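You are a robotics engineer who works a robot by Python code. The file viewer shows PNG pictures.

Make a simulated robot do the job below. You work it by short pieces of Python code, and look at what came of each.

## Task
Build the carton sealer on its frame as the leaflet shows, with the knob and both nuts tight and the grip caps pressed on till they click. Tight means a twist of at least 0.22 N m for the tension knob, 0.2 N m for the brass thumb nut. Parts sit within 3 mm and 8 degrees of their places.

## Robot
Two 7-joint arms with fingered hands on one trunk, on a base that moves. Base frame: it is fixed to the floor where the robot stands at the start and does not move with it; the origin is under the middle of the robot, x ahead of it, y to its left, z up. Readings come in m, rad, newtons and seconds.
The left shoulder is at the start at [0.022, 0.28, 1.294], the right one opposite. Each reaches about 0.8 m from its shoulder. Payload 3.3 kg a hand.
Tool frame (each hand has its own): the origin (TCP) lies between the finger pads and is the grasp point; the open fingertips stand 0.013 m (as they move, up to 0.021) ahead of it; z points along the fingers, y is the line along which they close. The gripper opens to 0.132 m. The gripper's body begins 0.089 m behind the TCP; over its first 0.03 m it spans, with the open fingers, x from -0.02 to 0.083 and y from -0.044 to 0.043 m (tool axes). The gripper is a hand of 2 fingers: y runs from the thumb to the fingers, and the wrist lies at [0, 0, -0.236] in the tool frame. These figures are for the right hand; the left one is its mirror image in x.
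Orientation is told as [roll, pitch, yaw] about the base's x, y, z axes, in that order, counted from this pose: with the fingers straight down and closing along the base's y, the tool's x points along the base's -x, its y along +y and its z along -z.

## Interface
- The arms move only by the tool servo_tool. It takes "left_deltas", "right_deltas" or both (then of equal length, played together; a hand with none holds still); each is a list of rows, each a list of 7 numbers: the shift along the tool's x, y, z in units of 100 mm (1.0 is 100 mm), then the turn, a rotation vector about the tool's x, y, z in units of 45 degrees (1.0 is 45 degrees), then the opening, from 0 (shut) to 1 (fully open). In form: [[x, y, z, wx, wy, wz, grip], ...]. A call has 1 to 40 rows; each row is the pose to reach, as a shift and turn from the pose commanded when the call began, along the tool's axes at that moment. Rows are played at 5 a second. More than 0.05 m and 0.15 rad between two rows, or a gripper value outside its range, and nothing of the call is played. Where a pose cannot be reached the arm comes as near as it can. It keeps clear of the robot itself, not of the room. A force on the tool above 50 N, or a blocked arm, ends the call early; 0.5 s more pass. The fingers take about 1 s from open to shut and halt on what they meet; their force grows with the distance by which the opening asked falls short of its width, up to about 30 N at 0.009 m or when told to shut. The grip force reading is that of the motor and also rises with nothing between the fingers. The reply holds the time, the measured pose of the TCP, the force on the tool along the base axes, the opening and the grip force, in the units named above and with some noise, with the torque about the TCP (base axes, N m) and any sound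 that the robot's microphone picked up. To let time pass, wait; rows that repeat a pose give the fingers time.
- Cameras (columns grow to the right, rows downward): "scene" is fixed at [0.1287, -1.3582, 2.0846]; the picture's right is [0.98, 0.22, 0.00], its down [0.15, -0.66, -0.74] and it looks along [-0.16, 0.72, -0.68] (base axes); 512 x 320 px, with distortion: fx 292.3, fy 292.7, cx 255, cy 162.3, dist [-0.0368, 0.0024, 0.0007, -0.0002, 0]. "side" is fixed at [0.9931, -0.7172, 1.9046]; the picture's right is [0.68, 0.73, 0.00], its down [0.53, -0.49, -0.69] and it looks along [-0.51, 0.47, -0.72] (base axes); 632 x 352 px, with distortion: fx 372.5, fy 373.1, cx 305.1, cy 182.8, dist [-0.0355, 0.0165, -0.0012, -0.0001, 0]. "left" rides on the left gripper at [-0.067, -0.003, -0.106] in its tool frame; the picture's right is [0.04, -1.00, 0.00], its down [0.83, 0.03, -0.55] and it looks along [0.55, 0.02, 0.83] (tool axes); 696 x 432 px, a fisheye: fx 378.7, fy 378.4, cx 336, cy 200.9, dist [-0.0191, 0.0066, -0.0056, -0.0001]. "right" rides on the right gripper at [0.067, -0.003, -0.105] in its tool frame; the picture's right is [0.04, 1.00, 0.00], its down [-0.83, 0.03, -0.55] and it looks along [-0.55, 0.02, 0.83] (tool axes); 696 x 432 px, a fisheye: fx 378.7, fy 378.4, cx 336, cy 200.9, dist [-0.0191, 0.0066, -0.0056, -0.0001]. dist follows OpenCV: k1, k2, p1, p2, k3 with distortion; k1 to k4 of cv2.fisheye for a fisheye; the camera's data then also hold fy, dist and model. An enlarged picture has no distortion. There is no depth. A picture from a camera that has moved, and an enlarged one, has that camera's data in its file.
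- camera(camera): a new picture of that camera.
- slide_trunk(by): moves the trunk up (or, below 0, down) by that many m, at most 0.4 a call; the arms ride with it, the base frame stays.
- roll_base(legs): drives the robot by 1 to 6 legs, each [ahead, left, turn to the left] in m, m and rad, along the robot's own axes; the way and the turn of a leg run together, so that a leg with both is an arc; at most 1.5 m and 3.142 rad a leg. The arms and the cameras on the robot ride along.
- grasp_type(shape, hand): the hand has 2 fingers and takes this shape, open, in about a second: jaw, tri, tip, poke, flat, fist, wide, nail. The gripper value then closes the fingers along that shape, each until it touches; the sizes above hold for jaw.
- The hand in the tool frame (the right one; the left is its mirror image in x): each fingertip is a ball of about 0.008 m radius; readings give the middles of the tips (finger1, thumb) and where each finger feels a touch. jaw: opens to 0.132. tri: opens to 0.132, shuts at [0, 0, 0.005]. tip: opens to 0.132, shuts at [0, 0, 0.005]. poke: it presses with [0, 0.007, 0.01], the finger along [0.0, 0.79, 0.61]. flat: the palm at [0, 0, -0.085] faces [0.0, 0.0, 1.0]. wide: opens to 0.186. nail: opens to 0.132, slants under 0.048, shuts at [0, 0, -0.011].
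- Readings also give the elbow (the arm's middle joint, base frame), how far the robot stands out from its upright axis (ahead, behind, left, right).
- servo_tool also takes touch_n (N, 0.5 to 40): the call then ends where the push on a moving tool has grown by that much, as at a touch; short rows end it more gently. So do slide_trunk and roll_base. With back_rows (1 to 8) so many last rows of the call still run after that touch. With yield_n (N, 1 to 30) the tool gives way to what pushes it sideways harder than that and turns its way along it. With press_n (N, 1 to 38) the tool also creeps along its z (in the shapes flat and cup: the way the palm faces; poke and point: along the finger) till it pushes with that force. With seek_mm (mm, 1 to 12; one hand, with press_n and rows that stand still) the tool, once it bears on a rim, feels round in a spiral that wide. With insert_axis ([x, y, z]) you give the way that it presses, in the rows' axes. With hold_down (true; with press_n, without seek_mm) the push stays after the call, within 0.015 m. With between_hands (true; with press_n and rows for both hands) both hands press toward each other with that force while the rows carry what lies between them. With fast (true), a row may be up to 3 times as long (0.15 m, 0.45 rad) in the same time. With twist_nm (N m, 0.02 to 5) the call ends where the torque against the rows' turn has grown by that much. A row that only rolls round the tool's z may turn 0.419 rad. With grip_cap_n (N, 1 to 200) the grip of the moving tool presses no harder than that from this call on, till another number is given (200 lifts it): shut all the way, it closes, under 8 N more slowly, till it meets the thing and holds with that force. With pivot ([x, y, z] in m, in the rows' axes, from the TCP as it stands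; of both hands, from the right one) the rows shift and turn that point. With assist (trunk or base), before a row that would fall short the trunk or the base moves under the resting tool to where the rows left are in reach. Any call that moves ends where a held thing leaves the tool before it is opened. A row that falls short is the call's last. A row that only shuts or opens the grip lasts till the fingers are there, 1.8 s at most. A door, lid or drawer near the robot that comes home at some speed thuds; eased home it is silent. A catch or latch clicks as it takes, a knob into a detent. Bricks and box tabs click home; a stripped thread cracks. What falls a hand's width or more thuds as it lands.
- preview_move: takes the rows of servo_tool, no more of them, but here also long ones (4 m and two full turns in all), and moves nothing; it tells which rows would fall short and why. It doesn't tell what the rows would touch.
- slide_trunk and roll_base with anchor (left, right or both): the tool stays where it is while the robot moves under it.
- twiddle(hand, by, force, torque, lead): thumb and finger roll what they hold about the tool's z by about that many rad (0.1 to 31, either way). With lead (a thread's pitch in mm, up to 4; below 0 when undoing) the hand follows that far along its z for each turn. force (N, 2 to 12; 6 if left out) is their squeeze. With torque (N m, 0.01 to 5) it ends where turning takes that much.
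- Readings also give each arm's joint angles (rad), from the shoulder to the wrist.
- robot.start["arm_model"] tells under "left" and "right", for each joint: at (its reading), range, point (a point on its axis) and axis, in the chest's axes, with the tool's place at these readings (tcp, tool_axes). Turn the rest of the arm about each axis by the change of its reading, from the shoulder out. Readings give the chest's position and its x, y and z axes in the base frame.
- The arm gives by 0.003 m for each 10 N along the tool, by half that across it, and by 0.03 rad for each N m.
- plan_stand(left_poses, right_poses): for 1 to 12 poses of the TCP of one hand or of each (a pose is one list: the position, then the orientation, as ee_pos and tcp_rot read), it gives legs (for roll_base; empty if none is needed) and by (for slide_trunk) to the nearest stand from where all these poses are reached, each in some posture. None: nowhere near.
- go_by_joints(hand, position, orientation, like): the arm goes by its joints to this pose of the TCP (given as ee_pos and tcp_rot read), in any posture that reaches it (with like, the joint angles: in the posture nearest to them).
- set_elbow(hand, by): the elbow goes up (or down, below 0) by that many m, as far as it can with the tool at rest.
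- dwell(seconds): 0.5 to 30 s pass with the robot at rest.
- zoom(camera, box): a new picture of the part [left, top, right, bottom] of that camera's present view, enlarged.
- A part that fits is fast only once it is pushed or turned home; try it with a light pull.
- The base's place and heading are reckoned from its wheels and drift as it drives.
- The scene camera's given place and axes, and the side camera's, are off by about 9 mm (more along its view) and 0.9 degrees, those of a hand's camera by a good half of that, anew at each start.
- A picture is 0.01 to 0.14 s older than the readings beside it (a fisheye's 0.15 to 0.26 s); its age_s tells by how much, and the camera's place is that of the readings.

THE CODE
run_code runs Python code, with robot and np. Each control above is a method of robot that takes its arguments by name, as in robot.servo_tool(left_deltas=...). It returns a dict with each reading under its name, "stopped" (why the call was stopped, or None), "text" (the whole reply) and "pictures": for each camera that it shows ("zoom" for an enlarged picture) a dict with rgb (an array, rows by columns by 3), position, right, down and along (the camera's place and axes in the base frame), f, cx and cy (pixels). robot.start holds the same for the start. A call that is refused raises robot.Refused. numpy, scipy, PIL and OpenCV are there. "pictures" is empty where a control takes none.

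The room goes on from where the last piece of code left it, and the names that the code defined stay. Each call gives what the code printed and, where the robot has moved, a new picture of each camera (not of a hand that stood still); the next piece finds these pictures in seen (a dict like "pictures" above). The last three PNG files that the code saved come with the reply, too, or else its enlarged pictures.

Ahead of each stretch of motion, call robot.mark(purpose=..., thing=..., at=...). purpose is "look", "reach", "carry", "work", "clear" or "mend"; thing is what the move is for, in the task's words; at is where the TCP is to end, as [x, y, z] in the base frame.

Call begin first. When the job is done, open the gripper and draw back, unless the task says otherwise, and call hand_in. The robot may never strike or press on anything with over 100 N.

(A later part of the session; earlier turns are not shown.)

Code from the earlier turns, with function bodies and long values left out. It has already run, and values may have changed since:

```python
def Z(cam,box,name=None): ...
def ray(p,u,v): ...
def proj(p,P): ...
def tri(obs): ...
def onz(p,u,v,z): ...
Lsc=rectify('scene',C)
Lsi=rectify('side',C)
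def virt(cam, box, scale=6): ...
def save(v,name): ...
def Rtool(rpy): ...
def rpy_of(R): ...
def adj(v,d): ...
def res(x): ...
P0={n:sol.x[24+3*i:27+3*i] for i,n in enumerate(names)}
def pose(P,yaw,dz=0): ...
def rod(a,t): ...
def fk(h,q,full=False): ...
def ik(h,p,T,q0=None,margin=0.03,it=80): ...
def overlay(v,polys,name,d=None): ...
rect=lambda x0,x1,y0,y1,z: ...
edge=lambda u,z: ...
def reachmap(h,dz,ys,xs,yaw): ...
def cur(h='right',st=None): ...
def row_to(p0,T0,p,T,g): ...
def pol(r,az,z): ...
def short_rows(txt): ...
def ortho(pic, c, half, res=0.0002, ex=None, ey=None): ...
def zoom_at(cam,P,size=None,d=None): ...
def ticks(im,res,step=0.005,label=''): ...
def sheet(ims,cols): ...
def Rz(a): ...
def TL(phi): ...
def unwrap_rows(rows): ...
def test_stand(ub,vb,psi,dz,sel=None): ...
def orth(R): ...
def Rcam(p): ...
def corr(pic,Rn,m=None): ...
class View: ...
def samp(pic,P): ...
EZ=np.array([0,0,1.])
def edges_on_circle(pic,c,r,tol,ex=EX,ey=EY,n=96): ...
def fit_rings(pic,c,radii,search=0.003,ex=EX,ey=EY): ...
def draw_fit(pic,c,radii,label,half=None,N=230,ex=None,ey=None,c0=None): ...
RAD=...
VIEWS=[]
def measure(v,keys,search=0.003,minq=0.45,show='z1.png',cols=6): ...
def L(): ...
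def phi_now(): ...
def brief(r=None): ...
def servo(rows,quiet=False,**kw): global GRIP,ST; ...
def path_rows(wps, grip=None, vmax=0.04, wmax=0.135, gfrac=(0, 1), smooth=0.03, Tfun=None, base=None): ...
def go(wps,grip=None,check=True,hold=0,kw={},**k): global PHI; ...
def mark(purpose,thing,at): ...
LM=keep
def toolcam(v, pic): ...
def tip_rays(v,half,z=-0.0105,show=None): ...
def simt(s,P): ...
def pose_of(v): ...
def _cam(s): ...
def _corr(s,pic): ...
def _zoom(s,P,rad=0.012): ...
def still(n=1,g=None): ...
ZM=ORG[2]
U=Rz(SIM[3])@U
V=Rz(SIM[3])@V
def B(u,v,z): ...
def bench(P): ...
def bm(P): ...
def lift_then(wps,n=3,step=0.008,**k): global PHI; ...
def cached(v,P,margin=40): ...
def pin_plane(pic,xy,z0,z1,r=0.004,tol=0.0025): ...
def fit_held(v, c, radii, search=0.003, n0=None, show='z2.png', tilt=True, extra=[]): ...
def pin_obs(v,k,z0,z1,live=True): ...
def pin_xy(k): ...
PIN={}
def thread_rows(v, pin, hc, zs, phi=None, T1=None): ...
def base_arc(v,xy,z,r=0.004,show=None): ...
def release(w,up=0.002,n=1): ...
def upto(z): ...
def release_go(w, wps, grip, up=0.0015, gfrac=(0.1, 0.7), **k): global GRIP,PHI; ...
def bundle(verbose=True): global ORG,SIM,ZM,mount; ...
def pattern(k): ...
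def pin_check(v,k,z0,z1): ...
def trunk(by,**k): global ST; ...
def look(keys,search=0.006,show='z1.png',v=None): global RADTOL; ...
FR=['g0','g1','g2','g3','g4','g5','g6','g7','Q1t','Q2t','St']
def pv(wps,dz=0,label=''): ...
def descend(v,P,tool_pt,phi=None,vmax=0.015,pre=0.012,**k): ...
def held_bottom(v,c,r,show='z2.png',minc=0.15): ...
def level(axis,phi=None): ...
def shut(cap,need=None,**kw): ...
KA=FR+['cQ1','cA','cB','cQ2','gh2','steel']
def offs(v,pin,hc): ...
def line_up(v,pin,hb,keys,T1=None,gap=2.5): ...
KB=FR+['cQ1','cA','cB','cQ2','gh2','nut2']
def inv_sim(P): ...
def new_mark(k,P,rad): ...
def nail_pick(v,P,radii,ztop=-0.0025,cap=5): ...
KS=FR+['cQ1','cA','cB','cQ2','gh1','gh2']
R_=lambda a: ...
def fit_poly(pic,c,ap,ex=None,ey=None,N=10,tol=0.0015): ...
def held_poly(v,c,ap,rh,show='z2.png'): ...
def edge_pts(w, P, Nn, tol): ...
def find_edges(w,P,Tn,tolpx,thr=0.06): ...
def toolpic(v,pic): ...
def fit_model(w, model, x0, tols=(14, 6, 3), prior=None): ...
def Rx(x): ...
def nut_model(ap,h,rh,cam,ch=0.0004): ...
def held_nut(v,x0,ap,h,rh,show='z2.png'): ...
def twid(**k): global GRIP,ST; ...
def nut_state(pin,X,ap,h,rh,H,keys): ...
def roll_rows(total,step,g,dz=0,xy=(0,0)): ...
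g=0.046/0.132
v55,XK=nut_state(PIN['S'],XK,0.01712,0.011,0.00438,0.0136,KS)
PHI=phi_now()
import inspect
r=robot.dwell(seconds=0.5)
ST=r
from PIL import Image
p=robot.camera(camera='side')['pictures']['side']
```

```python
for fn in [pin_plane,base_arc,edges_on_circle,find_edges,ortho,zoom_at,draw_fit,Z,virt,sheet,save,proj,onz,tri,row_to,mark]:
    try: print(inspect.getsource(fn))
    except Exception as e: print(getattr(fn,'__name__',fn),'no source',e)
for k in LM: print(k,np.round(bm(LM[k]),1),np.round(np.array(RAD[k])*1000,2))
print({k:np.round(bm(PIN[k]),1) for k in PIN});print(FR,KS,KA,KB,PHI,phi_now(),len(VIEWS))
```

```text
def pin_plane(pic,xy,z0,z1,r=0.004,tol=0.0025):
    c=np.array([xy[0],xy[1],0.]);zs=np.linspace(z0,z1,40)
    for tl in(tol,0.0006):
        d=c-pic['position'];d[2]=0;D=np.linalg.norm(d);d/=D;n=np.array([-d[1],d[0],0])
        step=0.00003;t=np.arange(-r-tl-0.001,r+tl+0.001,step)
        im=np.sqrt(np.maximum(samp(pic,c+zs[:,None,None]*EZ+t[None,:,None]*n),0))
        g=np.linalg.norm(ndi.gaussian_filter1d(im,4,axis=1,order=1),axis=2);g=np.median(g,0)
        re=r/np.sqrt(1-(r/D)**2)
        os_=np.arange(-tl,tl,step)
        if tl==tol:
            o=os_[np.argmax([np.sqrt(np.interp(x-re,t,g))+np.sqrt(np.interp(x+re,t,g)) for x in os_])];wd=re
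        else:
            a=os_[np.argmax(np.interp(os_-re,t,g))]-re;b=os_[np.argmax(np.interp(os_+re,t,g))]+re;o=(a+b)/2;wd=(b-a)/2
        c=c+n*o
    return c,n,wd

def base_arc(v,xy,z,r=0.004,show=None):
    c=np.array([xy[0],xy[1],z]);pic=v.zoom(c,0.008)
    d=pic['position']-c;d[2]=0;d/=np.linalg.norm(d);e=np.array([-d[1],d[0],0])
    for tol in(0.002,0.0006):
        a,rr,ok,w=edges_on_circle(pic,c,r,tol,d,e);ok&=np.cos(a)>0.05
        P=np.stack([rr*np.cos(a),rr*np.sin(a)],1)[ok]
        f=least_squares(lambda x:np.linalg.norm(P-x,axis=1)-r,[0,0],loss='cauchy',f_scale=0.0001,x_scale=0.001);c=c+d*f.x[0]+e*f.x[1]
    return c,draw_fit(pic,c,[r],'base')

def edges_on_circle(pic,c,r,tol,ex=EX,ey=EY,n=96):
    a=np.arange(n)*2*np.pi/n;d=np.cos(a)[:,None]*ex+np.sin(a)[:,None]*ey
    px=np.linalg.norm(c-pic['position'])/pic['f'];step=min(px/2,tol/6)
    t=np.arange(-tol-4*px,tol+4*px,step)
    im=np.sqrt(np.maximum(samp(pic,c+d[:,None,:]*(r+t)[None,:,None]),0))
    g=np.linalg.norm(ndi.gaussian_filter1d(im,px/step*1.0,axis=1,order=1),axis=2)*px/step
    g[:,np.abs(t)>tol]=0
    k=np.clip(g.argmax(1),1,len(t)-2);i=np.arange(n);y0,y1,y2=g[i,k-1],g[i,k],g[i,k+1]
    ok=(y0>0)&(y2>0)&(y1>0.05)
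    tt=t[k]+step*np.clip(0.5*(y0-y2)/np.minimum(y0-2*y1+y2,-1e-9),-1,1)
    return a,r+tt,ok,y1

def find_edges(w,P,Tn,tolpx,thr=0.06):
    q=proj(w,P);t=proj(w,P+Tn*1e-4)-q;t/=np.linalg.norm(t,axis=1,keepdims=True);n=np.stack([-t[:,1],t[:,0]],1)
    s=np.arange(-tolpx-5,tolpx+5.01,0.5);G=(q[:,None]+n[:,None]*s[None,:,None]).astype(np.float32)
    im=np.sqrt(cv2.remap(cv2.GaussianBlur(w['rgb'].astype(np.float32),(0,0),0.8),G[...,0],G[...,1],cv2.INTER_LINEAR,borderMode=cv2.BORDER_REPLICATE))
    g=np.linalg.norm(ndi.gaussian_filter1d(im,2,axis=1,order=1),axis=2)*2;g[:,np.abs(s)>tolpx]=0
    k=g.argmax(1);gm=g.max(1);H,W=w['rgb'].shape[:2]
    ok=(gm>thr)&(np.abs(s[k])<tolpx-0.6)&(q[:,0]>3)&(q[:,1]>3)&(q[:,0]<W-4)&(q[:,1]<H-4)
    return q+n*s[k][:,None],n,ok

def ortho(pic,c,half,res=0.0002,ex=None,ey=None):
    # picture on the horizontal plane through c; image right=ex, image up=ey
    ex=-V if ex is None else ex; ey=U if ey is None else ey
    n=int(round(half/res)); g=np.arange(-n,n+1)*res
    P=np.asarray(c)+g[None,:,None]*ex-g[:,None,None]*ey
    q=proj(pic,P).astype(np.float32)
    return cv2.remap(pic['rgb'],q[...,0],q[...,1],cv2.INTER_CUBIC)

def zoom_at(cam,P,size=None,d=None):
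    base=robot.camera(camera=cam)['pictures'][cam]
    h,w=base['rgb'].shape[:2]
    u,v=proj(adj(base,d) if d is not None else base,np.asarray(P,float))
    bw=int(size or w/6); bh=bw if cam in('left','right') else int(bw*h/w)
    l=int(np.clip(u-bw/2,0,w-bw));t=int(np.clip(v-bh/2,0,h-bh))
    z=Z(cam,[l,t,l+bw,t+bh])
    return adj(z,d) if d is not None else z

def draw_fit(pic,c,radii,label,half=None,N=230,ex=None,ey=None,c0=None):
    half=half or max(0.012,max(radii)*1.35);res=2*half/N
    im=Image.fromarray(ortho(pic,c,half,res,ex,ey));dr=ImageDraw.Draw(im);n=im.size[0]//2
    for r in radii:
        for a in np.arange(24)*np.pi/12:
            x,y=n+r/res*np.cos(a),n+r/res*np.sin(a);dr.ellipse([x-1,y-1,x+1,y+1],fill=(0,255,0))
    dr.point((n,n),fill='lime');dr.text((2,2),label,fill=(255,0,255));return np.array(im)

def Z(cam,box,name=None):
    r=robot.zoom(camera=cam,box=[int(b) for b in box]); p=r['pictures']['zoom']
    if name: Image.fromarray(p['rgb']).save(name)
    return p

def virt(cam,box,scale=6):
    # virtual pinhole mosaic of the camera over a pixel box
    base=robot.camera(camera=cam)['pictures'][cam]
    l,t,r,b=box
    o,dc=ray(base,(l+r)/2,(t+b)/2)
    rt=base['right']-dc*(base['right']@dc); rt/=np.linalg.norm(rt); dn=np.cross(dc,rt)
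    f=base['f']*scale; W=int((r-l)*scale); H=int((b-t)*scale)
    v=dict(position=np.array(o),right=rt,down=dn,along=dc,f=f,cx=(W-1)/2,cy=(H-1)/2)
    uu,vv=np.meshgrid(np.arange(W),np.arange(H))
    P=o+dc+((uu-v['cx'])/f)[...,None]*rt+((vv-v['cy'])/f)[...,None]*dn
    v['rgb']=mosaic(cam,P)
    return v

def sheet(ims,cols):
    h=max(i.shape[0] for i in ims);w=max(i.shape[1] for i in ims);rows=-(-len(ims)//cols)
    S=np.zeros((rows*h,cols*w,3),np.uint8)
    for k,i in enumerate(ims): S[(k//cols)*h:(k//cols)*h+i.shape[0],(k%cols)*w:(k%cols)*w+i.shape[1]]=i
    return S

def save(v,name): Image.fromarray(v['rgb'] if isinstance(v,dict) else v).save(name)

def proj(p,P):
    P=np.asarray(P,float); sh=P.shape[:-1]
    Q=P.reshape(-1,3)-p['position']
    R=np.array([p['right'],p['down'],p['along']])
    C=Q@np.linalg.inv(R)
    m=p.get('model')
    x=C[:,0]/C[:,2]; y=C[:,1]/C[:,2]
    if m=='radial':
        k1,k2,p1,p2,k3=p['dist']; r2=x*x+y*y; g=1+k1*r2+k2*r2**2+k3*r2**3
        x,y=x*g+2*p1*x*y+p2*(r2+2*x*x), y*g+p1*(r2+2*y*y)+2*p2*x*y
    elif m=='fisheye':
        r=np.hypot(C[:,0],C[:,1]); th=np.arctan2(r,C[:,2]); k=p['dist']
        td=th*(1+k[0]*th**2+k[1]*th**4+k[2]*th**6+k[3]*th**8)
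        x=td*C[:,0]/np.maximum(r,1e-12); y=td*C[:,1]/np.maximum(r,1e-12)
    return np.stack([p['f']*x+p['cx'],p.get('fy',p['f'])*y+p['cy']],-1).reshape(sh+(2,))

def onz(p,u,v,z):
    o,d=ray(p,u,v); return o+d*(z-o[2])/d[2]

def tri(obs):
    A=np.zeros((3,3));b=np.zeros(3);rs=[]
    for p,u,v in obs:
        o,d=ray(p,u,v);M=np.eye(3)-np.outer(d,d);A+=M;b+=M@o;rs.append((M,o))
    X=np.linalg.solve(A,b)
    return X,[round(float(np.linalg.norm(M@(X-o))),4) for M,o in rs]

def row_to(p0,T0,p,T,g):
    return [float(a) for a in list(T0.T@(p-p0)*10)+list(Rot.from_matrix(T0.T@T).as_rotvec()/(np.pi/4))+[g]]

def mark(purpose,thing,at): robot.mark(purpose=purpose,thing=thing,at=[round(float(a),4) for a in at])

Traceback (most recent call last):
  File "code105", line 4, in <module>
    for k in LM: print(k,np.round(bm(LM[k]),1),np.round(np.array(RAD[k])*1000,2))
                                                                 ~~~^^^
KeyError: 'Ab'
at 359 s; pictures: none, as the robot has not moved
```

```python
mark('work','tension knob',L()[0])
servo(roll_rows(0.3,0.03,0.0)+roll_rows(0.3,0.3,0.0)*2,twist_nm=0.09)
print(ST['stopped'],ST['left_torque'],ST['left_contact_force'],ST['left_grip_width'],ST['left_grip_force'],ST['left_tcp_rot'])
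for k in LM: print(k,np.round(bm(LM[k]),1),np.round(np.array(RAD.get(k,[0]))*1000,2))
print({k:np.round(bm(PIN[k]),1) for k in PIN});print(FR,KS,KA,KB,PHI,phi_now(),len(VIEWS))
```

```text
t 362.0 stop: stopped in row 8 (left hand): the torque grew by the amount asked; the commanded pose is now the measured one | bench [ 236.8 -398.6   81.8] rot [0.002, 0.009, -0.019] F [-1.0, -0.2, 0.0] M [0.01, -0.02, 0.28] w 0.028 gf 20.1
   > left_touch: [[-0.0002, 0.017, 0.0052], [0.0003, -0.0163, 0.0044]]
   > left joints allow a turn about the tool's z of: [0.698, -5.236]
   > stopped in row 8 (left hand): the torque grew by the amount asked; the commanded pose is now the measured one
stopped in row 8 (left hand): the torque grew by the amount asked; the commanded pose is now the measured one [0.01, -0.02, 0.28] [-1.0, -0.2, 0.0] 0.028 20.1 [0.002, 0.009, -0.019]
Ab [ 200.5 -483.3    3.6] [0]
At [ 200.4 -483.    64. ] [0]
Bb [ 216.9 -523.3    3.4] [0]
Bt [ 216.5 -523.    64.2] [0]
Q1t [ 263.5 -479.5   75.6] [3.]
Q2b [ 265.  -532.1    3.5] [0]
Q2t [ 263.9 -531.4   75.7] [3.]
Sb [ 237.9 -398.     3.3] [0]
St [ 236.9 -397.7   83.3] [3.]
W1 [ 323.3 -508.7    3.1] [9.5 4.5]
W2 [ 321.4 -726.3    2.9] [9.5 4.5]
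W3 [ 297.3 -142.1    2.7] [9.5 4.5]
W4 [313.9 -57.2   2.7] [9.5 4.5]
blk [  58.4 -253.1   47.9] [15.   4.6]
bp1 [  41.5 -772.1    7.8] [4.8]
bp2 [  91.7 -723.7   13.9] [4.8]
brass [ 159.1 -688.1   48.1] [9.  4.6]
cA [ 240.  -631.7   12. ] [4.8]
cB [ 256.3 -671.6   12. ] [4.8]
cQ1 [ 303.9 -628.2   12. ] [4.8]
cQ2 [ 304.3 -680.2   12. ] [4.8]
capL [ 77.2 -36.1   9. ] [0]
capR [  59.9 -652.    11.8] [0]
disc [121.7 -66.6  10.2] [21.9  4.6]
gh1 [ 297.2 -218.    25.5] [4.7]
gh2 [ 310.6 -286.6   25.6] [4.7]
hub [ 189.3 -774.    52.2] [12.   4.5]
knob [229.1 -58.9  13.7] [4.3]
m1 [ 0.   0.  -1.3] [0]
m2 [348.4   2.   -1.4] [0]
m3 [ 354.6 -875.9   -1.4] [0]
m4 [   7.2 -878.    -1.5] [0]
nut1 [ 173.5 -645.2   14. ] [4.9]
nut2 [ 285.8 -757.4   14.2] [4.9]
p1b [  86.  -358.1    3.4] [0]
p1t [  85.9 -357.9   41.6] [0]
p2b [ 154.  -375.9    3.6] [0]
p2t [ 153.6 -375.8   42.5] [0]
rubber [154.4 -18.1   8.6] [11.   4.6]
shE [  85.4 -119.6   54.2] [4.5]
shM [  55.5 -162.2   54.1] [4.5]
steel [  58.9 -607.7    2.9] [13.85  4.6 ]
tape [ 193.9 -200.7   47.7] [54.  37.9 40.5]
g0 [  60.4 -352.3    7.1] [4.75]
g1 [ 107.7 -338.6    6.6] [4.75]
g2 [  95.5 -386.5    6.7] [4.75]
g3 [ 245.2 -347.1    6.4] [4.75]
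g4 [ 286.  -381.9    6.4] [4.75]
g5 [ 182.4 -505.1    6.5] [4.75]
g6 [ 283.2 -497.3    6.7] [4.75]
g7 [ 214.1 -548.6    6.6] [4.75]
W5 [ 257.6 -280.7    2.8] [9.5 4.5]
rubber2 [163.6 -51.    8.8] [10.9   4.55]
{'A': array([ 199.6, -482.9,   64.1]), 'B': array([ 215.8, -522.8,   64.1]), 'Q1': array([ 263.5, -479.5,   75.6]), 'Q2': array([ 263.9, -531.4,   75.7]), 'S': array([ 236.9, -397.7,   83.3])}
['g0', 'g1', 'g2', 'g3', 'g4', 'g5', 'g6', 'g7', 'Q1t', 'Q2t', 'St'] ['g0', 'g1', 'g2', 'g3', 'g4', 'g5', 'g6', 'g7', 'Q1t', 'Q2t', 'St', 'cQ1', 'cA', 'cB', 'cQ2', 'gh1', 'gh2'] ['g0', 'g1', 'g2', 'g3', 'g4', 'g5', 'g6', 'g7', 'Q1t', 'Q2t', 'St', 'cQ1', 'cA', 'cB', 'cQ2', 'gh2', 'steel'] ['g0', 'g1', 'g2', 'g3', 'g4', 'g5', 'g6', 'g7', 'Q1t', 'Q2t', 'St', 'cQ1', 'cA', 'cB', 'cQ2', 'gh2', 'nut2'] -190.04328446055385 158.26837651877736 53
at 362 s; pictures: scene, left, side
```

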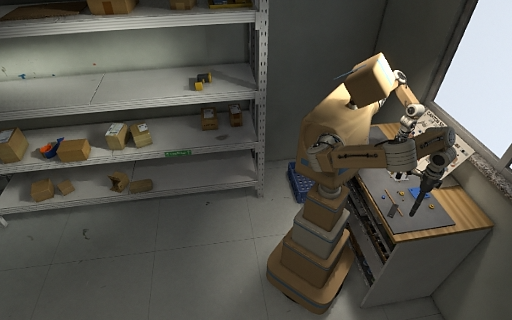

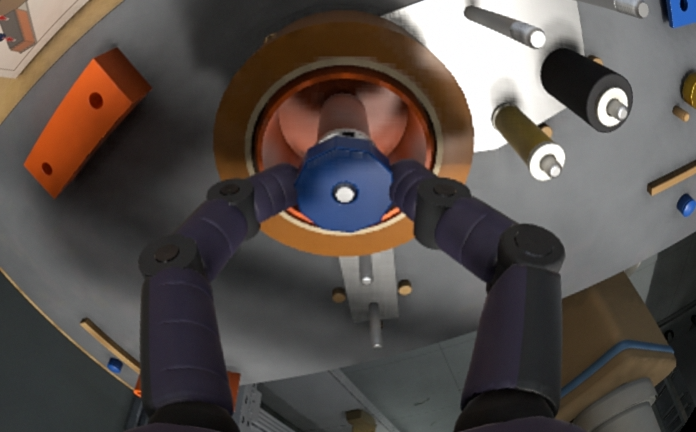

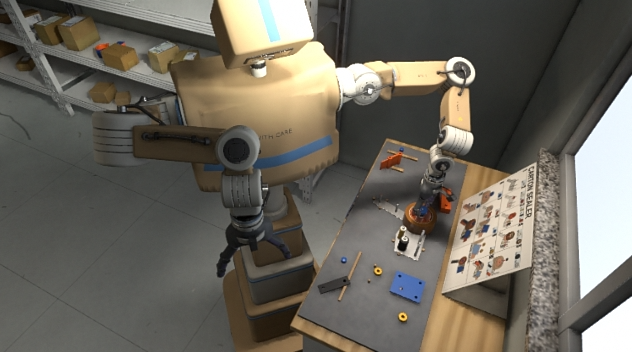

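```python
PHI=phi_now()-360
print(type(Lsc),type(Lsi))
a=Lsc if isinstance(Lsc,np.ndarray) else Lsc['rgb'];b=Lsi if isinstance(Lsi,np.ndarray) else Lsi['rgb'];print(a.shape,b.shape)
save(a,'a.png');save(b,'b.png')
z=zoom_at('side',B(65,-165,30),70);save(z,'c.png')
```

```text
<class 'numpy.ndarray'> <class 'numpy.ndarray'>
(1100, 1500, 3) (1100, 1500, 3)
at 362 s; pictures: a.png, b.png, c.png
```

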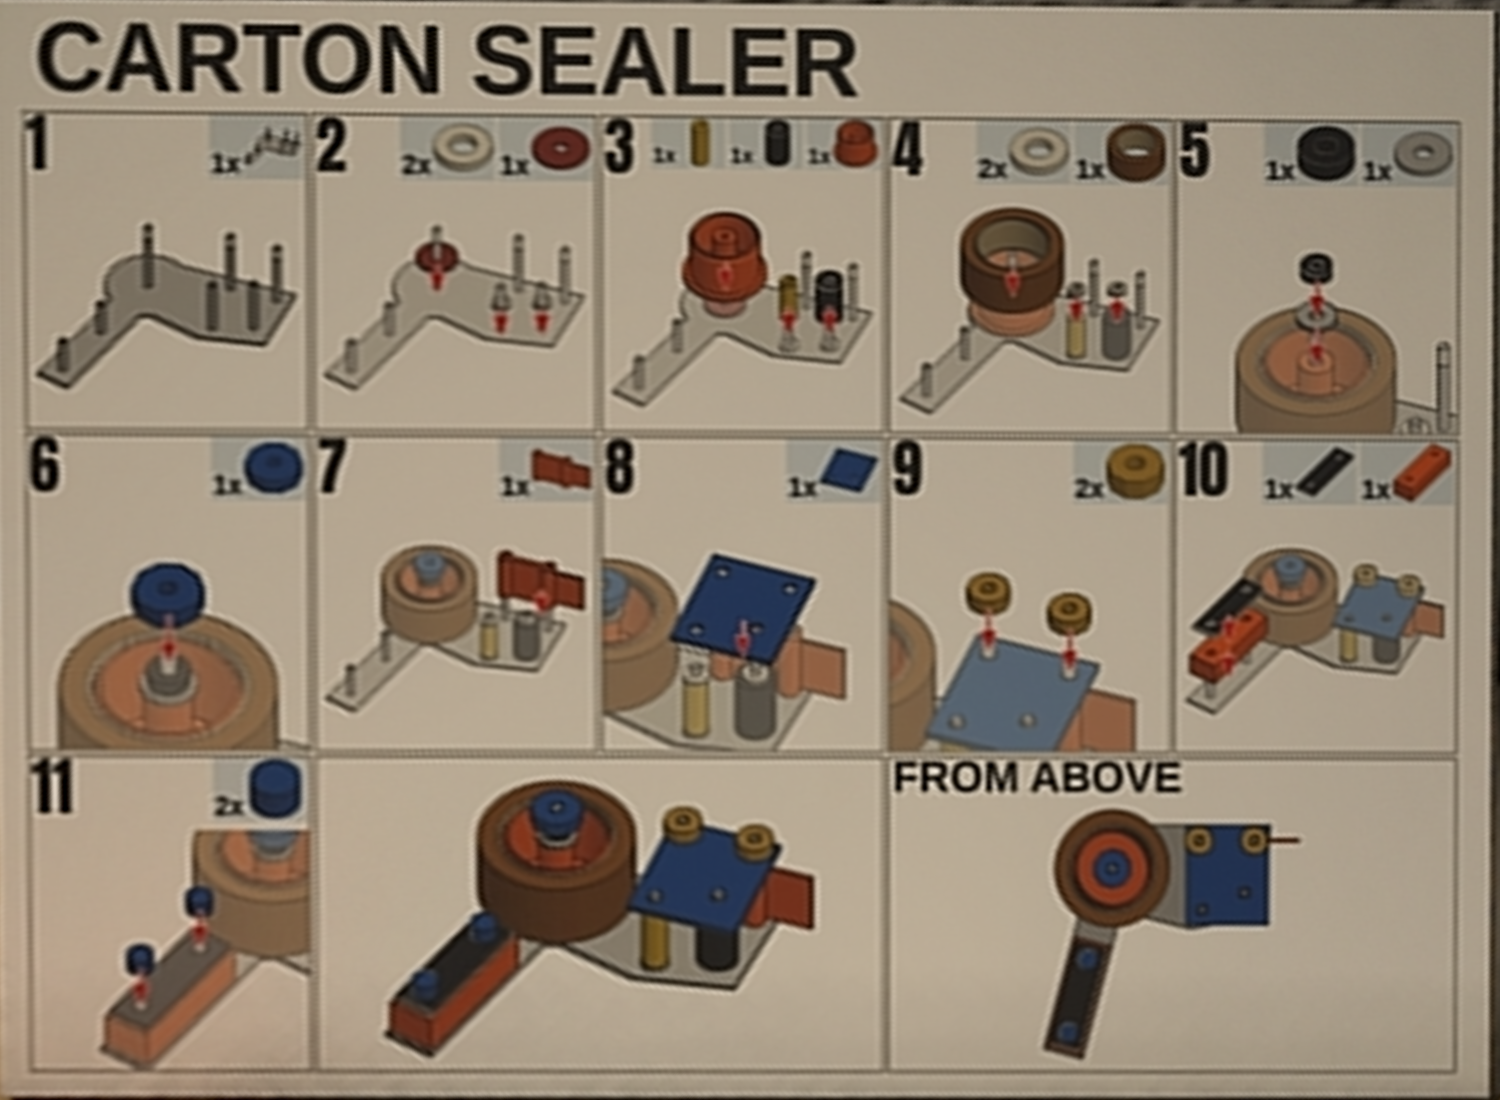

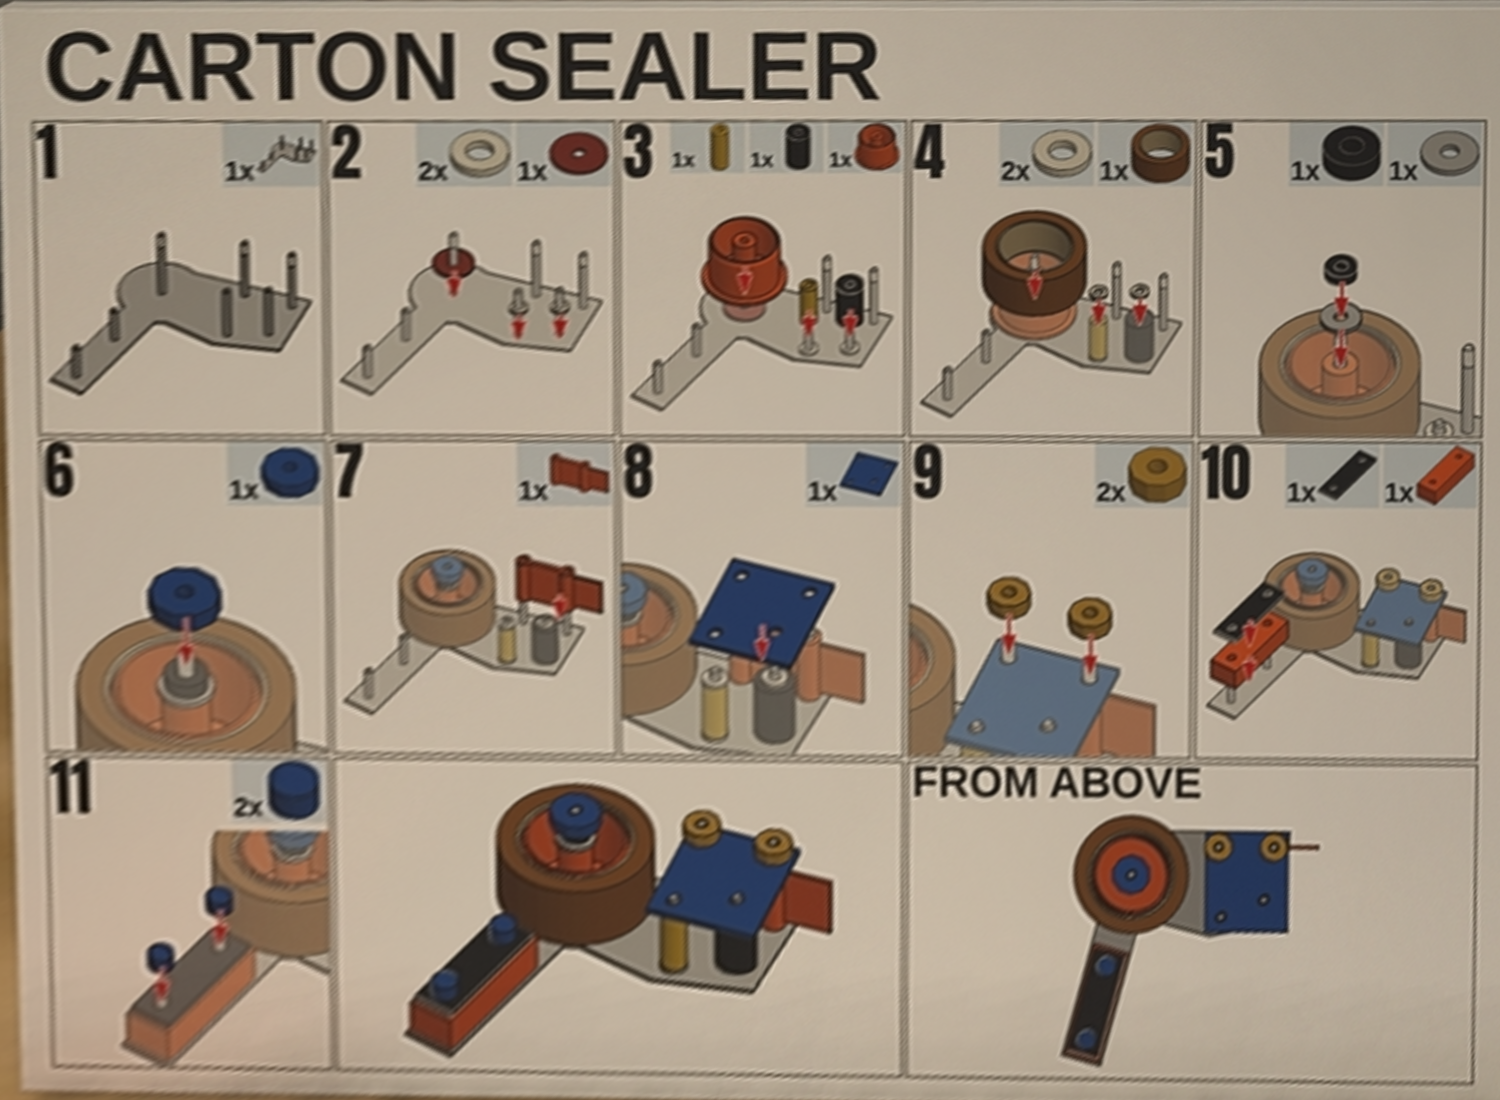

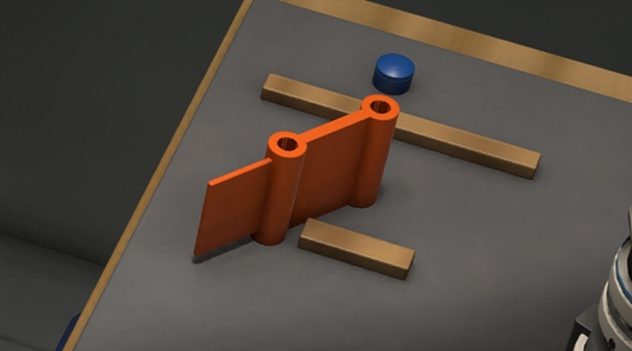

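```python
for k in('Q1t','Q2t','St'): VIEWS[-1].obs.pop(k,None)
bundle()
mark('clear','tension knob',upto(125))
p0,T0=L()
g=0.046/0.132
rows=[[0,0,0,0,0,0,g]]+[row_to(p0,T0,p0+EZ*d,T0,g) for d in(0.008,0.024,0.038,0.044)]
servo(rows)
FIX=['g0','g1','g2','g3','g4','g5','g6','g7','cQ1','cA','cB','cQ2','gh1','gh2','nut1','shE','shM']
v=look(FIX,search=0.004)
def frame_obs(v,keys=('Q1t','Q2t','St','At','Bt','p1t','p2t'),search=0.003,show='z2.png'):
    out={};ims=[]
    for k in keys:
        P=CUR[k];rad=RAD.get(k,[0.003]);z=v.zoom(P,0.004+search+0.002)
        if z is None: continue
        try: c,r,q=fit_rings(z,P,rad,search)
        except Exception: continue
        d=bm(c)-bm(LM[k]);out[k]=(c,r,q)
        print(k,'shift',np.round(d[:2],2),'r',np.round(r*1000,2),'q %.2f'%q)
        ims.append(draw_fit(z,c,r,k,half=0.008))
    if show: save(sheet(ims,4),show)
    return out
CUR={k:LM[k].copy() for k in('Q1t','Q2t','St','At','Bt','p1t','p2t')}
o=frame_obs(v)
```

```text
rms 0.49 mount [-2.3  0.  -7.8 -1.5 -5.7 -6.6] view d [-0.1  1.7 -1.2  0.6 -0.7 -1.8] last obs {'g0': 0.7, 'g1': 2.0, 'g2': 1.4}
t 364.0 stop: None | bench [ 237.  -396.9  125.1] rot [0.003, 0.008, -0.028] F [0.1, 0.5, 0.1] M [0.01, -0.02, 0.02] w 0.0455 gf 0.1
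   > left joints allow a turn about the tool's z of: [0.698, -5.061]
rms 0.50 mount [-2.4  0.  -7.7 -1.5 -5.7 -6.4] view d [-1.1  0.7 -2.3 -0.4 -0.1 -0.4] last obs {'g1': 0.5, 'g2': 0.3, 'gh1': 0.7, 'gh2': 0.2}
Q1t shift [-0.1 -0.2] r [2.97] q 1.00
St shift [ 0.  -0.3] r [3.] q 1.00
At shift [-0.6 -0.8] r [2.98] q 0.51
Bt shift [-0.1 -0.2] r [3.1] q 0.54
p1t shift [-2.3 -0.1] r [2.68] q 0.69
p2t shift [-1.4 -0.1] r [2.92] q 0.67
at 364 s; pictures: scene, left, side, z1.png, z2.png
```

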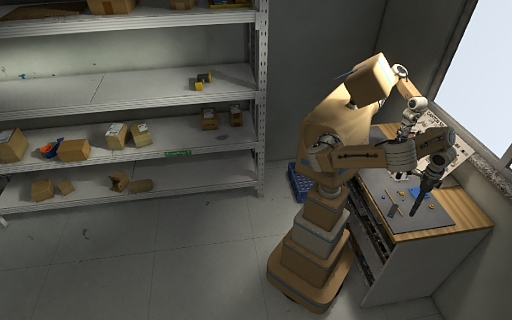

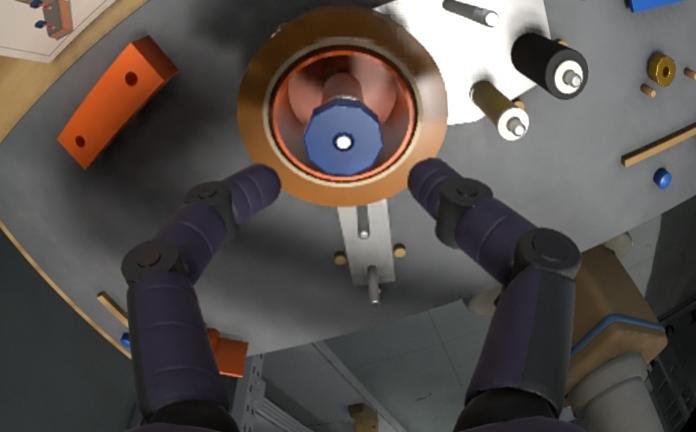

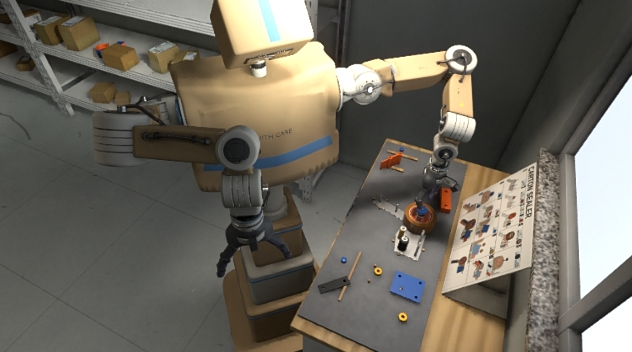

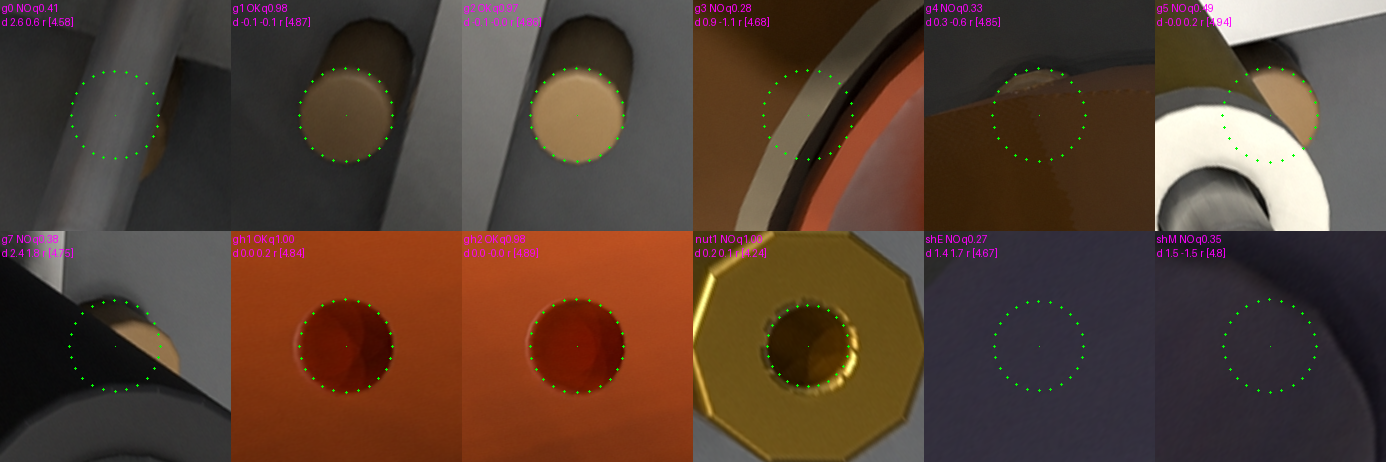

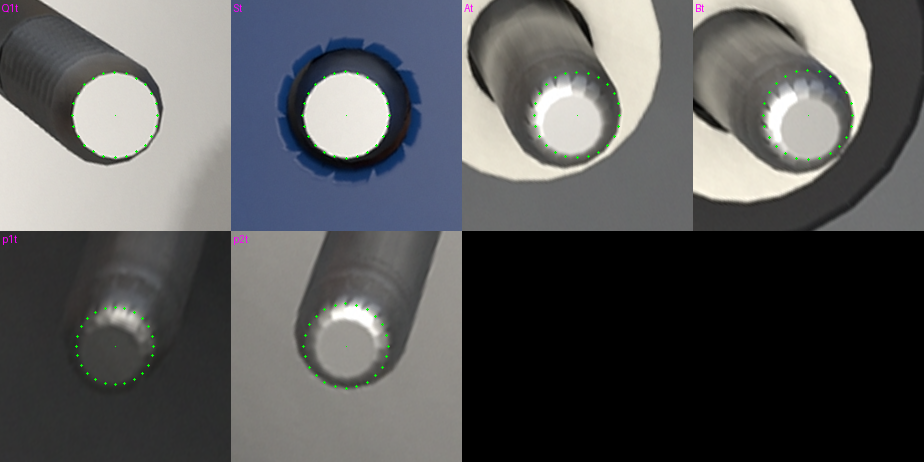

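```python
NREF=0
def refresh(keys):
    global NREF
    NREF+=1
    for k in keys:
        o='%s_%d'%(k,NREF);used=False
        for w in VIEWS:
            if k in w.obs: w.obs[o]=w.obs.pop(k);used=True
        if used: LM[o]=LM[k].copy();P0[o]=P0[k].copy();RAD[o]=RAD[k]
        P0[k]=inv_sim(LM[k])
refresh(['Q1t','Q2t','St'])
measure(v,['Q1t','St'],0.001,show=None);bundle()
for k in('At','Bt','p1t','p2t'): RAD[k]=[0.00205]
CUR={k:LM[k].copy() for k in('Q1t','Q2t','St','At','Bt','p1t','p2t')}
o=frame_obs(v,('At','Bt','p1t','p2t'))
for k in o: print(k,np.round(bm(o[k][0]),2))
print({k:np.round(bm(PIN[k]),1) for k in PIN})
for k,z in(('p1',[10,30]),('p2',[10,30])):
    P=LM[k+'t'].copy();P[2]=ZM+0.02;c,n,wd=pin_plane(v.zoom(P,0.014),P,ZM+0.01,ZM+0.03);print(k,np.round(bm(c)[:2],2),wd)
dEM=LM['shM']-LM['shE'];dEM[2]=0;print(np.linalg.norm(dEM),np.degrees(np.arctan2(dEM@V,dEM@U)));dEM/=np.linalg.norm(dEM)
G=LM['shE']+dEM*0.028
pv([(G+EZ*0.025,-125),(G-EZ*0.002,-125),(G+EZ*0.09,-125),(B(264,-507,140),-90),(B(264,-507,56),-90)],0,'shield')
```

```text
rms 0.49 mount [-2.4  0.  -7.7 -1.5 -5.7 -6.4] view d [-1.1  0.8 -2.3 -0.6 -0.1 -0.3] last obs {'g1': 0.4, 'g2': 0.2, 'gh1': 0.7, 'gh2': 0.1, 'Q1t': 0.0, 'St': 0.1}
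At shift [-1.1 -0.2] r [2.28] q 0.70
Bt shift [-0.9 -0.3] r [2.11] q 0.84
p1t shift [-2.9  0.2] r [2.14] q 0.84
p2t shift [-1.6  0. ] r [2.09] q 0.76
At [ 199.2 -483.3   64. ]
Bt [ 215.5 -523.4   64.2]
p1t [  82.9 -357.8   41.6]
p2t [ 152.  -375.8   42.4]
{'A': array([ 199.5, -483.1,   64.2]), 'B': array([ 215.7, -522.9,   64.2]), 'Q1': array([ 263.5, -479.7,   75.7]), 'Q2': array([ 263.8, -531.6,   75.7]), 'S': array([ 236.9, -398. ,   83.3])}
p1 [  85.6 -358.5] 0.0039706201101567095
p2 [ 153.4 -376.3] 0.003941295041881352
0.052050228716231314 -125.08517069618074
shield 0 [1, 2, 3, 4, 5] every row is in reach
at 364 s; pictures: scene, side, z2.png
```

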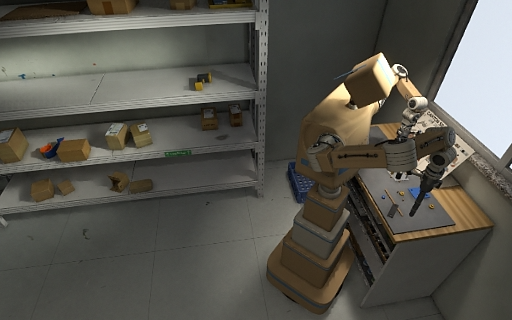

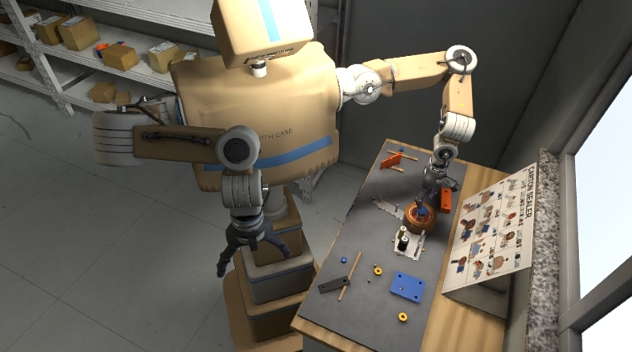

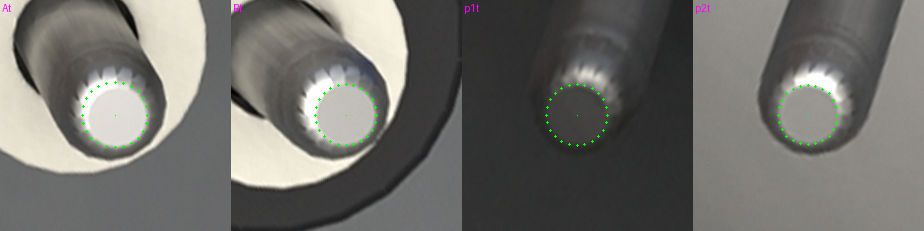

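```python
mark('reach','shield',G)
go([(B(130,-235,125),-150),(G+EZ*0.022,-125)],grip=0.022/0.132,hold=1)
RAD['shE']=[0.0085,0.0045];RAD['shM']=[0.0085,0.0045]
v=look(['g0','g1','g2','g3','g4','shE','shM','gh1','gh2','St','Q1t','Q2t'],search=0.004)
print(bm(LM['shE']),bm(LM['shM']),bm(pose_of(v)[0]))
```

```text
t 366.9 stop: None | bench [  67.1 -143.6   75.1] rot [-0.001, 0.002, 1.321] F [-0.1, 1.3, -0.4] M [0.01, 0.02, -0.01] w 0.0213 gf 0.0
   > left joints allow a turn about the tool's z of: [1.222, -5.061]
rms 0.50 mount [-2.3  0.  -7.7 -1.6 -5.7 -6.4] view d [ 0.5 -0.  -0.8 -0.5 -0.1 -2.4] last obs {'g3': 0.8, 'shE': 0.5, 'shM': 0.5}
[  85.3 -119.7   54.3] [  55.4 -162.3   54.2] [  67.7 -143.4   75.4]
at 367 s; pictures: scene, left, side, z1.png
```

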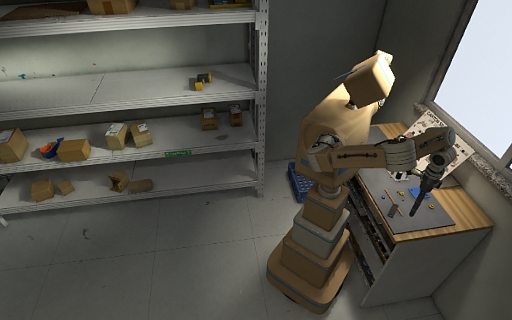

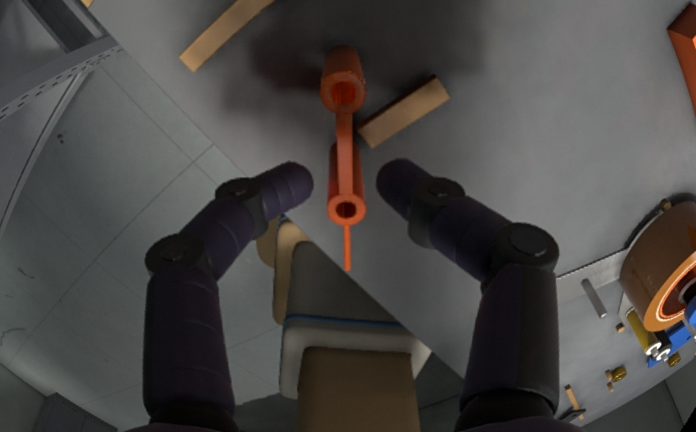

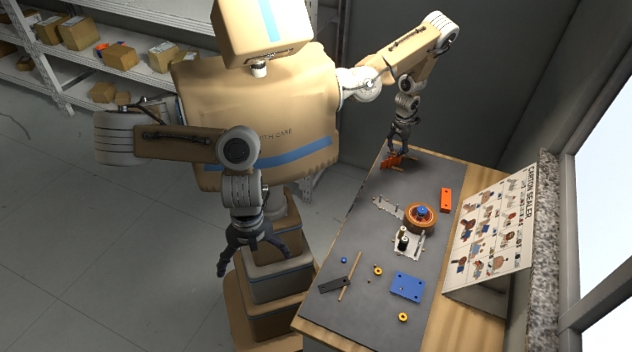

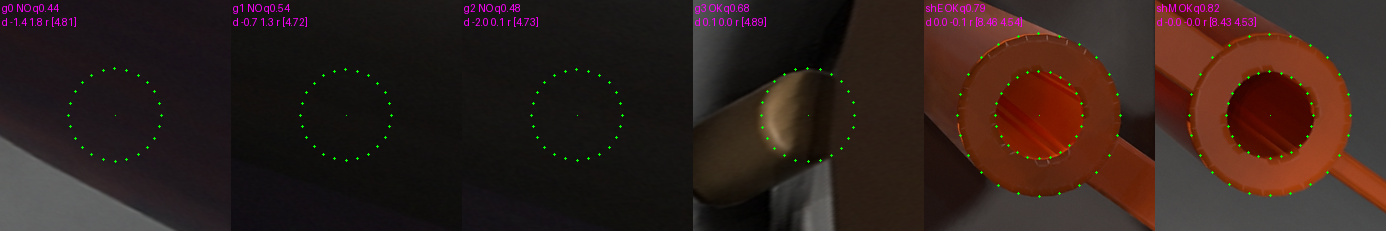

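```python
dEM=LM['shM']-LM['shE'];dEM[2]=0;dEM/=np.linalg.norm(dEM);G=LM['shE']+dEM*0.028
descend(v,G-EZ*0.0085,[0,-0.0005,0.005],grip=0.014/0.132,kw=dict(touch_n=4))
v=look(['g3','shE','shM'],search=0.003)
p,T=pose_of(v)
for k in('shE','shM'): print(k,np.round(T.T@(LM[k]-p)*1000,2))
print(np.round(T.T@EZ,4),ST['left_fingertips'])
```

```text
t 368.5 stop: None | bench [  68.8 -142.7   50.8] rot [-0.001, -0.001, 1.319] F [0.6, -0.2, 0.5] M [-0.01, -0.01, 0.01] w 0.0132 gf 0.1
   > left joints allow a turn about the tool's z of: [1.396, -4.712]
rms 0.50 mount [-2.3  0.  -7.6 -1.6 -5.8 -6.2] view d [-0.  -1.1 -0.2 -0.7 -0.5 -1.7] last obs {'g3': 0.4, 'shE': 0.2, 'shM': 0.2}
shE [-28.88  -0.61  -2.91]
shM [23.14 -0.47 -2.92]
[-0.0006  0.0017 -1.    ] [[0.0002, 0.0149, 0.0053], [-0.0005, -0.0152, 0.0052]]
at 368 s; pictures: scene, left, side, z1.png
```

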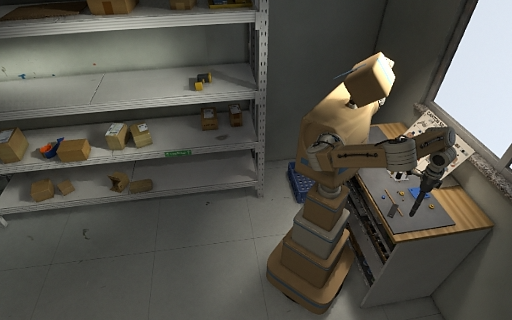

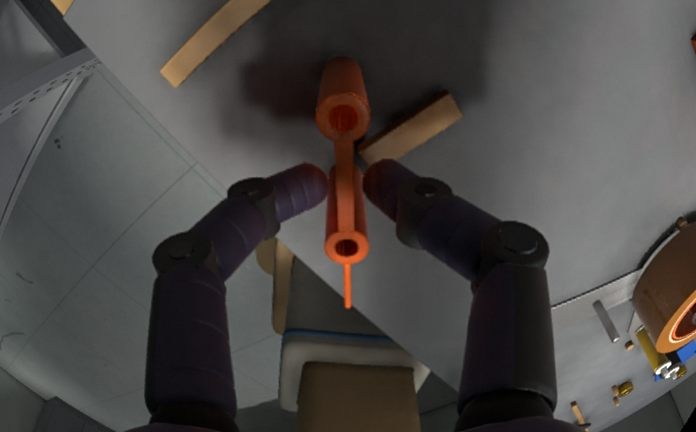

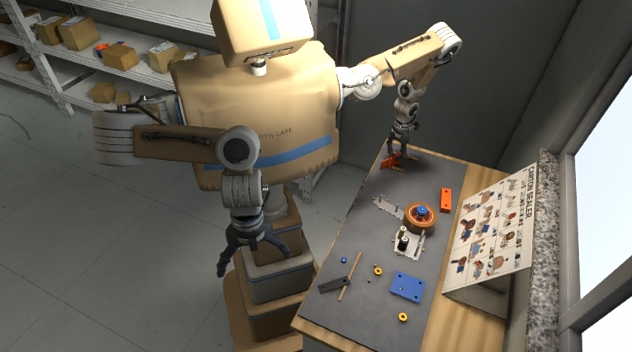

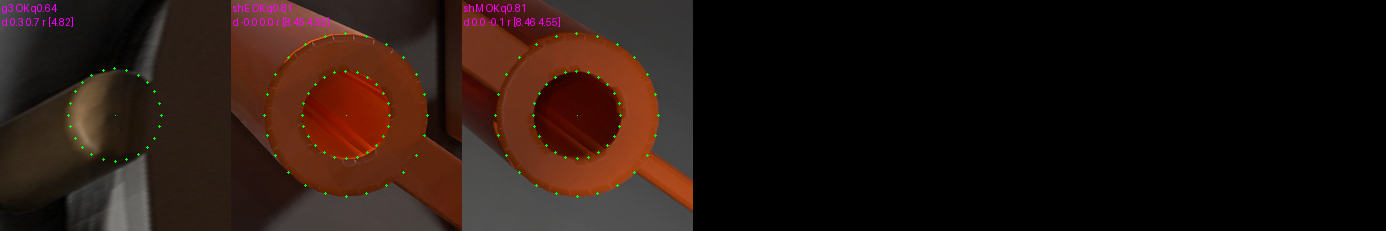

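```python
def shield_model(cam,H=0.0541,D=0.052):
    def model(x,sel):
        R=Rx(x)
        if sel is None:
            d=R.T@(cam-x[:3]);return np.arctan2(d[1],d[0]),np.hypot(d[0],d[1])
        a0,dist=sel;P=[];T_=[]
        for cx in(0,D):
            for r in(0.00845,0.00455):
                for a in np.linspace(0,2*np.pi,48,endpoint=False):
                    if r>0.008 and abs(np.sin(a))<0.4 and (cx>0 or np.cos(a)>0): continue
                    P.append([cx+r*np.cos(a),r*np.sin(a),0.0001]);T_.append([-np.sin(a),np.cos(a),0])
        r=0.00845;al=np.arccos(r/dist)
        for a in a0+np.linspace(-al,al,60)*0.9: P.append([r*np.cos(a),r*np.sin(a),H-0.0003]);T_.append([-np.sin(a),np.cos(a),0])
        for a in(a0-al,a0+al):
            for z in np.linspace(0.006,H-0.004,30): P.append([r*np.cos(a),r*np.sin(a),z]);T_.append([0,0,1])
        return x[:3]+np.array(P)@R.T,np.array(T_)@R.T
    return model
def held_shield(v,x0,tols=(10,5,3),show='z2.png'):
    p,T=pose_of(v);w=toolpic(v,v.zoom(p+T@(np.array(x0[:3])+[0.019,0,0.003]),0.034))
    x,q,im=fit_model(w,shield_model(w['position']),x0,tols=tols);R=Rx(x)
    print('shield E',np.round(x[:3]*1000,2),np.round(np.degrees(x[3:]),2),'q %.2f'%q,'bottoms',np.round((x[:3]+R@[0,0,0.0541])*1000,2),np.round((x[:3]+R@[0.052,0,0.0541])*1000,2))
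    if show: save(im,show)
    return x
XS0=held_shield(v,list(T.T@(LM['shE']-p))+[0,0,0],show='z1.png')
mark('carry','shield',B(263.6,-508.5,54))
shut(20)
p0,T0=L();servo([row_to(p0,T0,p0+EZ*d,T0,0.0) for d in(0.004,0.012,0.022,0.028)])
w=View();XS=held_shield(w,XS0,tols=(24,10,5,3))
```

```text
shield E [-28.94  -0.6   -3.09] [ 0.03 -0.04  0.18] q 0.87 bottoms [-28.97  -0.63  51.01] [23.03 -0.47 51.05]
t 369.7 stop: None | bench [  68.7 -142.9   50.8] rot [-0.001, -0.001, 1.319] F [-0.5, 0.1, -0.4] M [-0.02, 0.01, -0.02] w 0.0011 gf 19.5
   > left_mean force: [0.0, -0.15, 0.15]
   > left_touch: [[-0.0004, 0.0057, 0.0047], [-0.0001, -0.0009, 0.0045]]
   > right_mean force: [0.18, 0.22, -0.27]
   > left joints allow a turn about the tool's z of: [1.396, -4.712]
t 371.0 stop: None | bench [  69.2 -143.3   78.9] rot [0.001, -0.001, 1.319] F [0.3, 0.0, 0.1] M [0.0, 0.02, -0.04] w 0.001 gf 20.0
   > left_touch: [[0.0001, 0.005, 0.005], [-0.0009, -0.0007, 0.0038]]
   > left joints allow a turn about the tool's z of: [1.222, -4.887]
shield E [-28.37   1.91  -5.41] [ 3.37 -1.19  0.2 ] q 0.87 bottoms [-29.49  -1.26  48.58] [22.5  -1.12 49.67]
at 371 s; pictures: scene, left, side, z1.png, z2.png
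```

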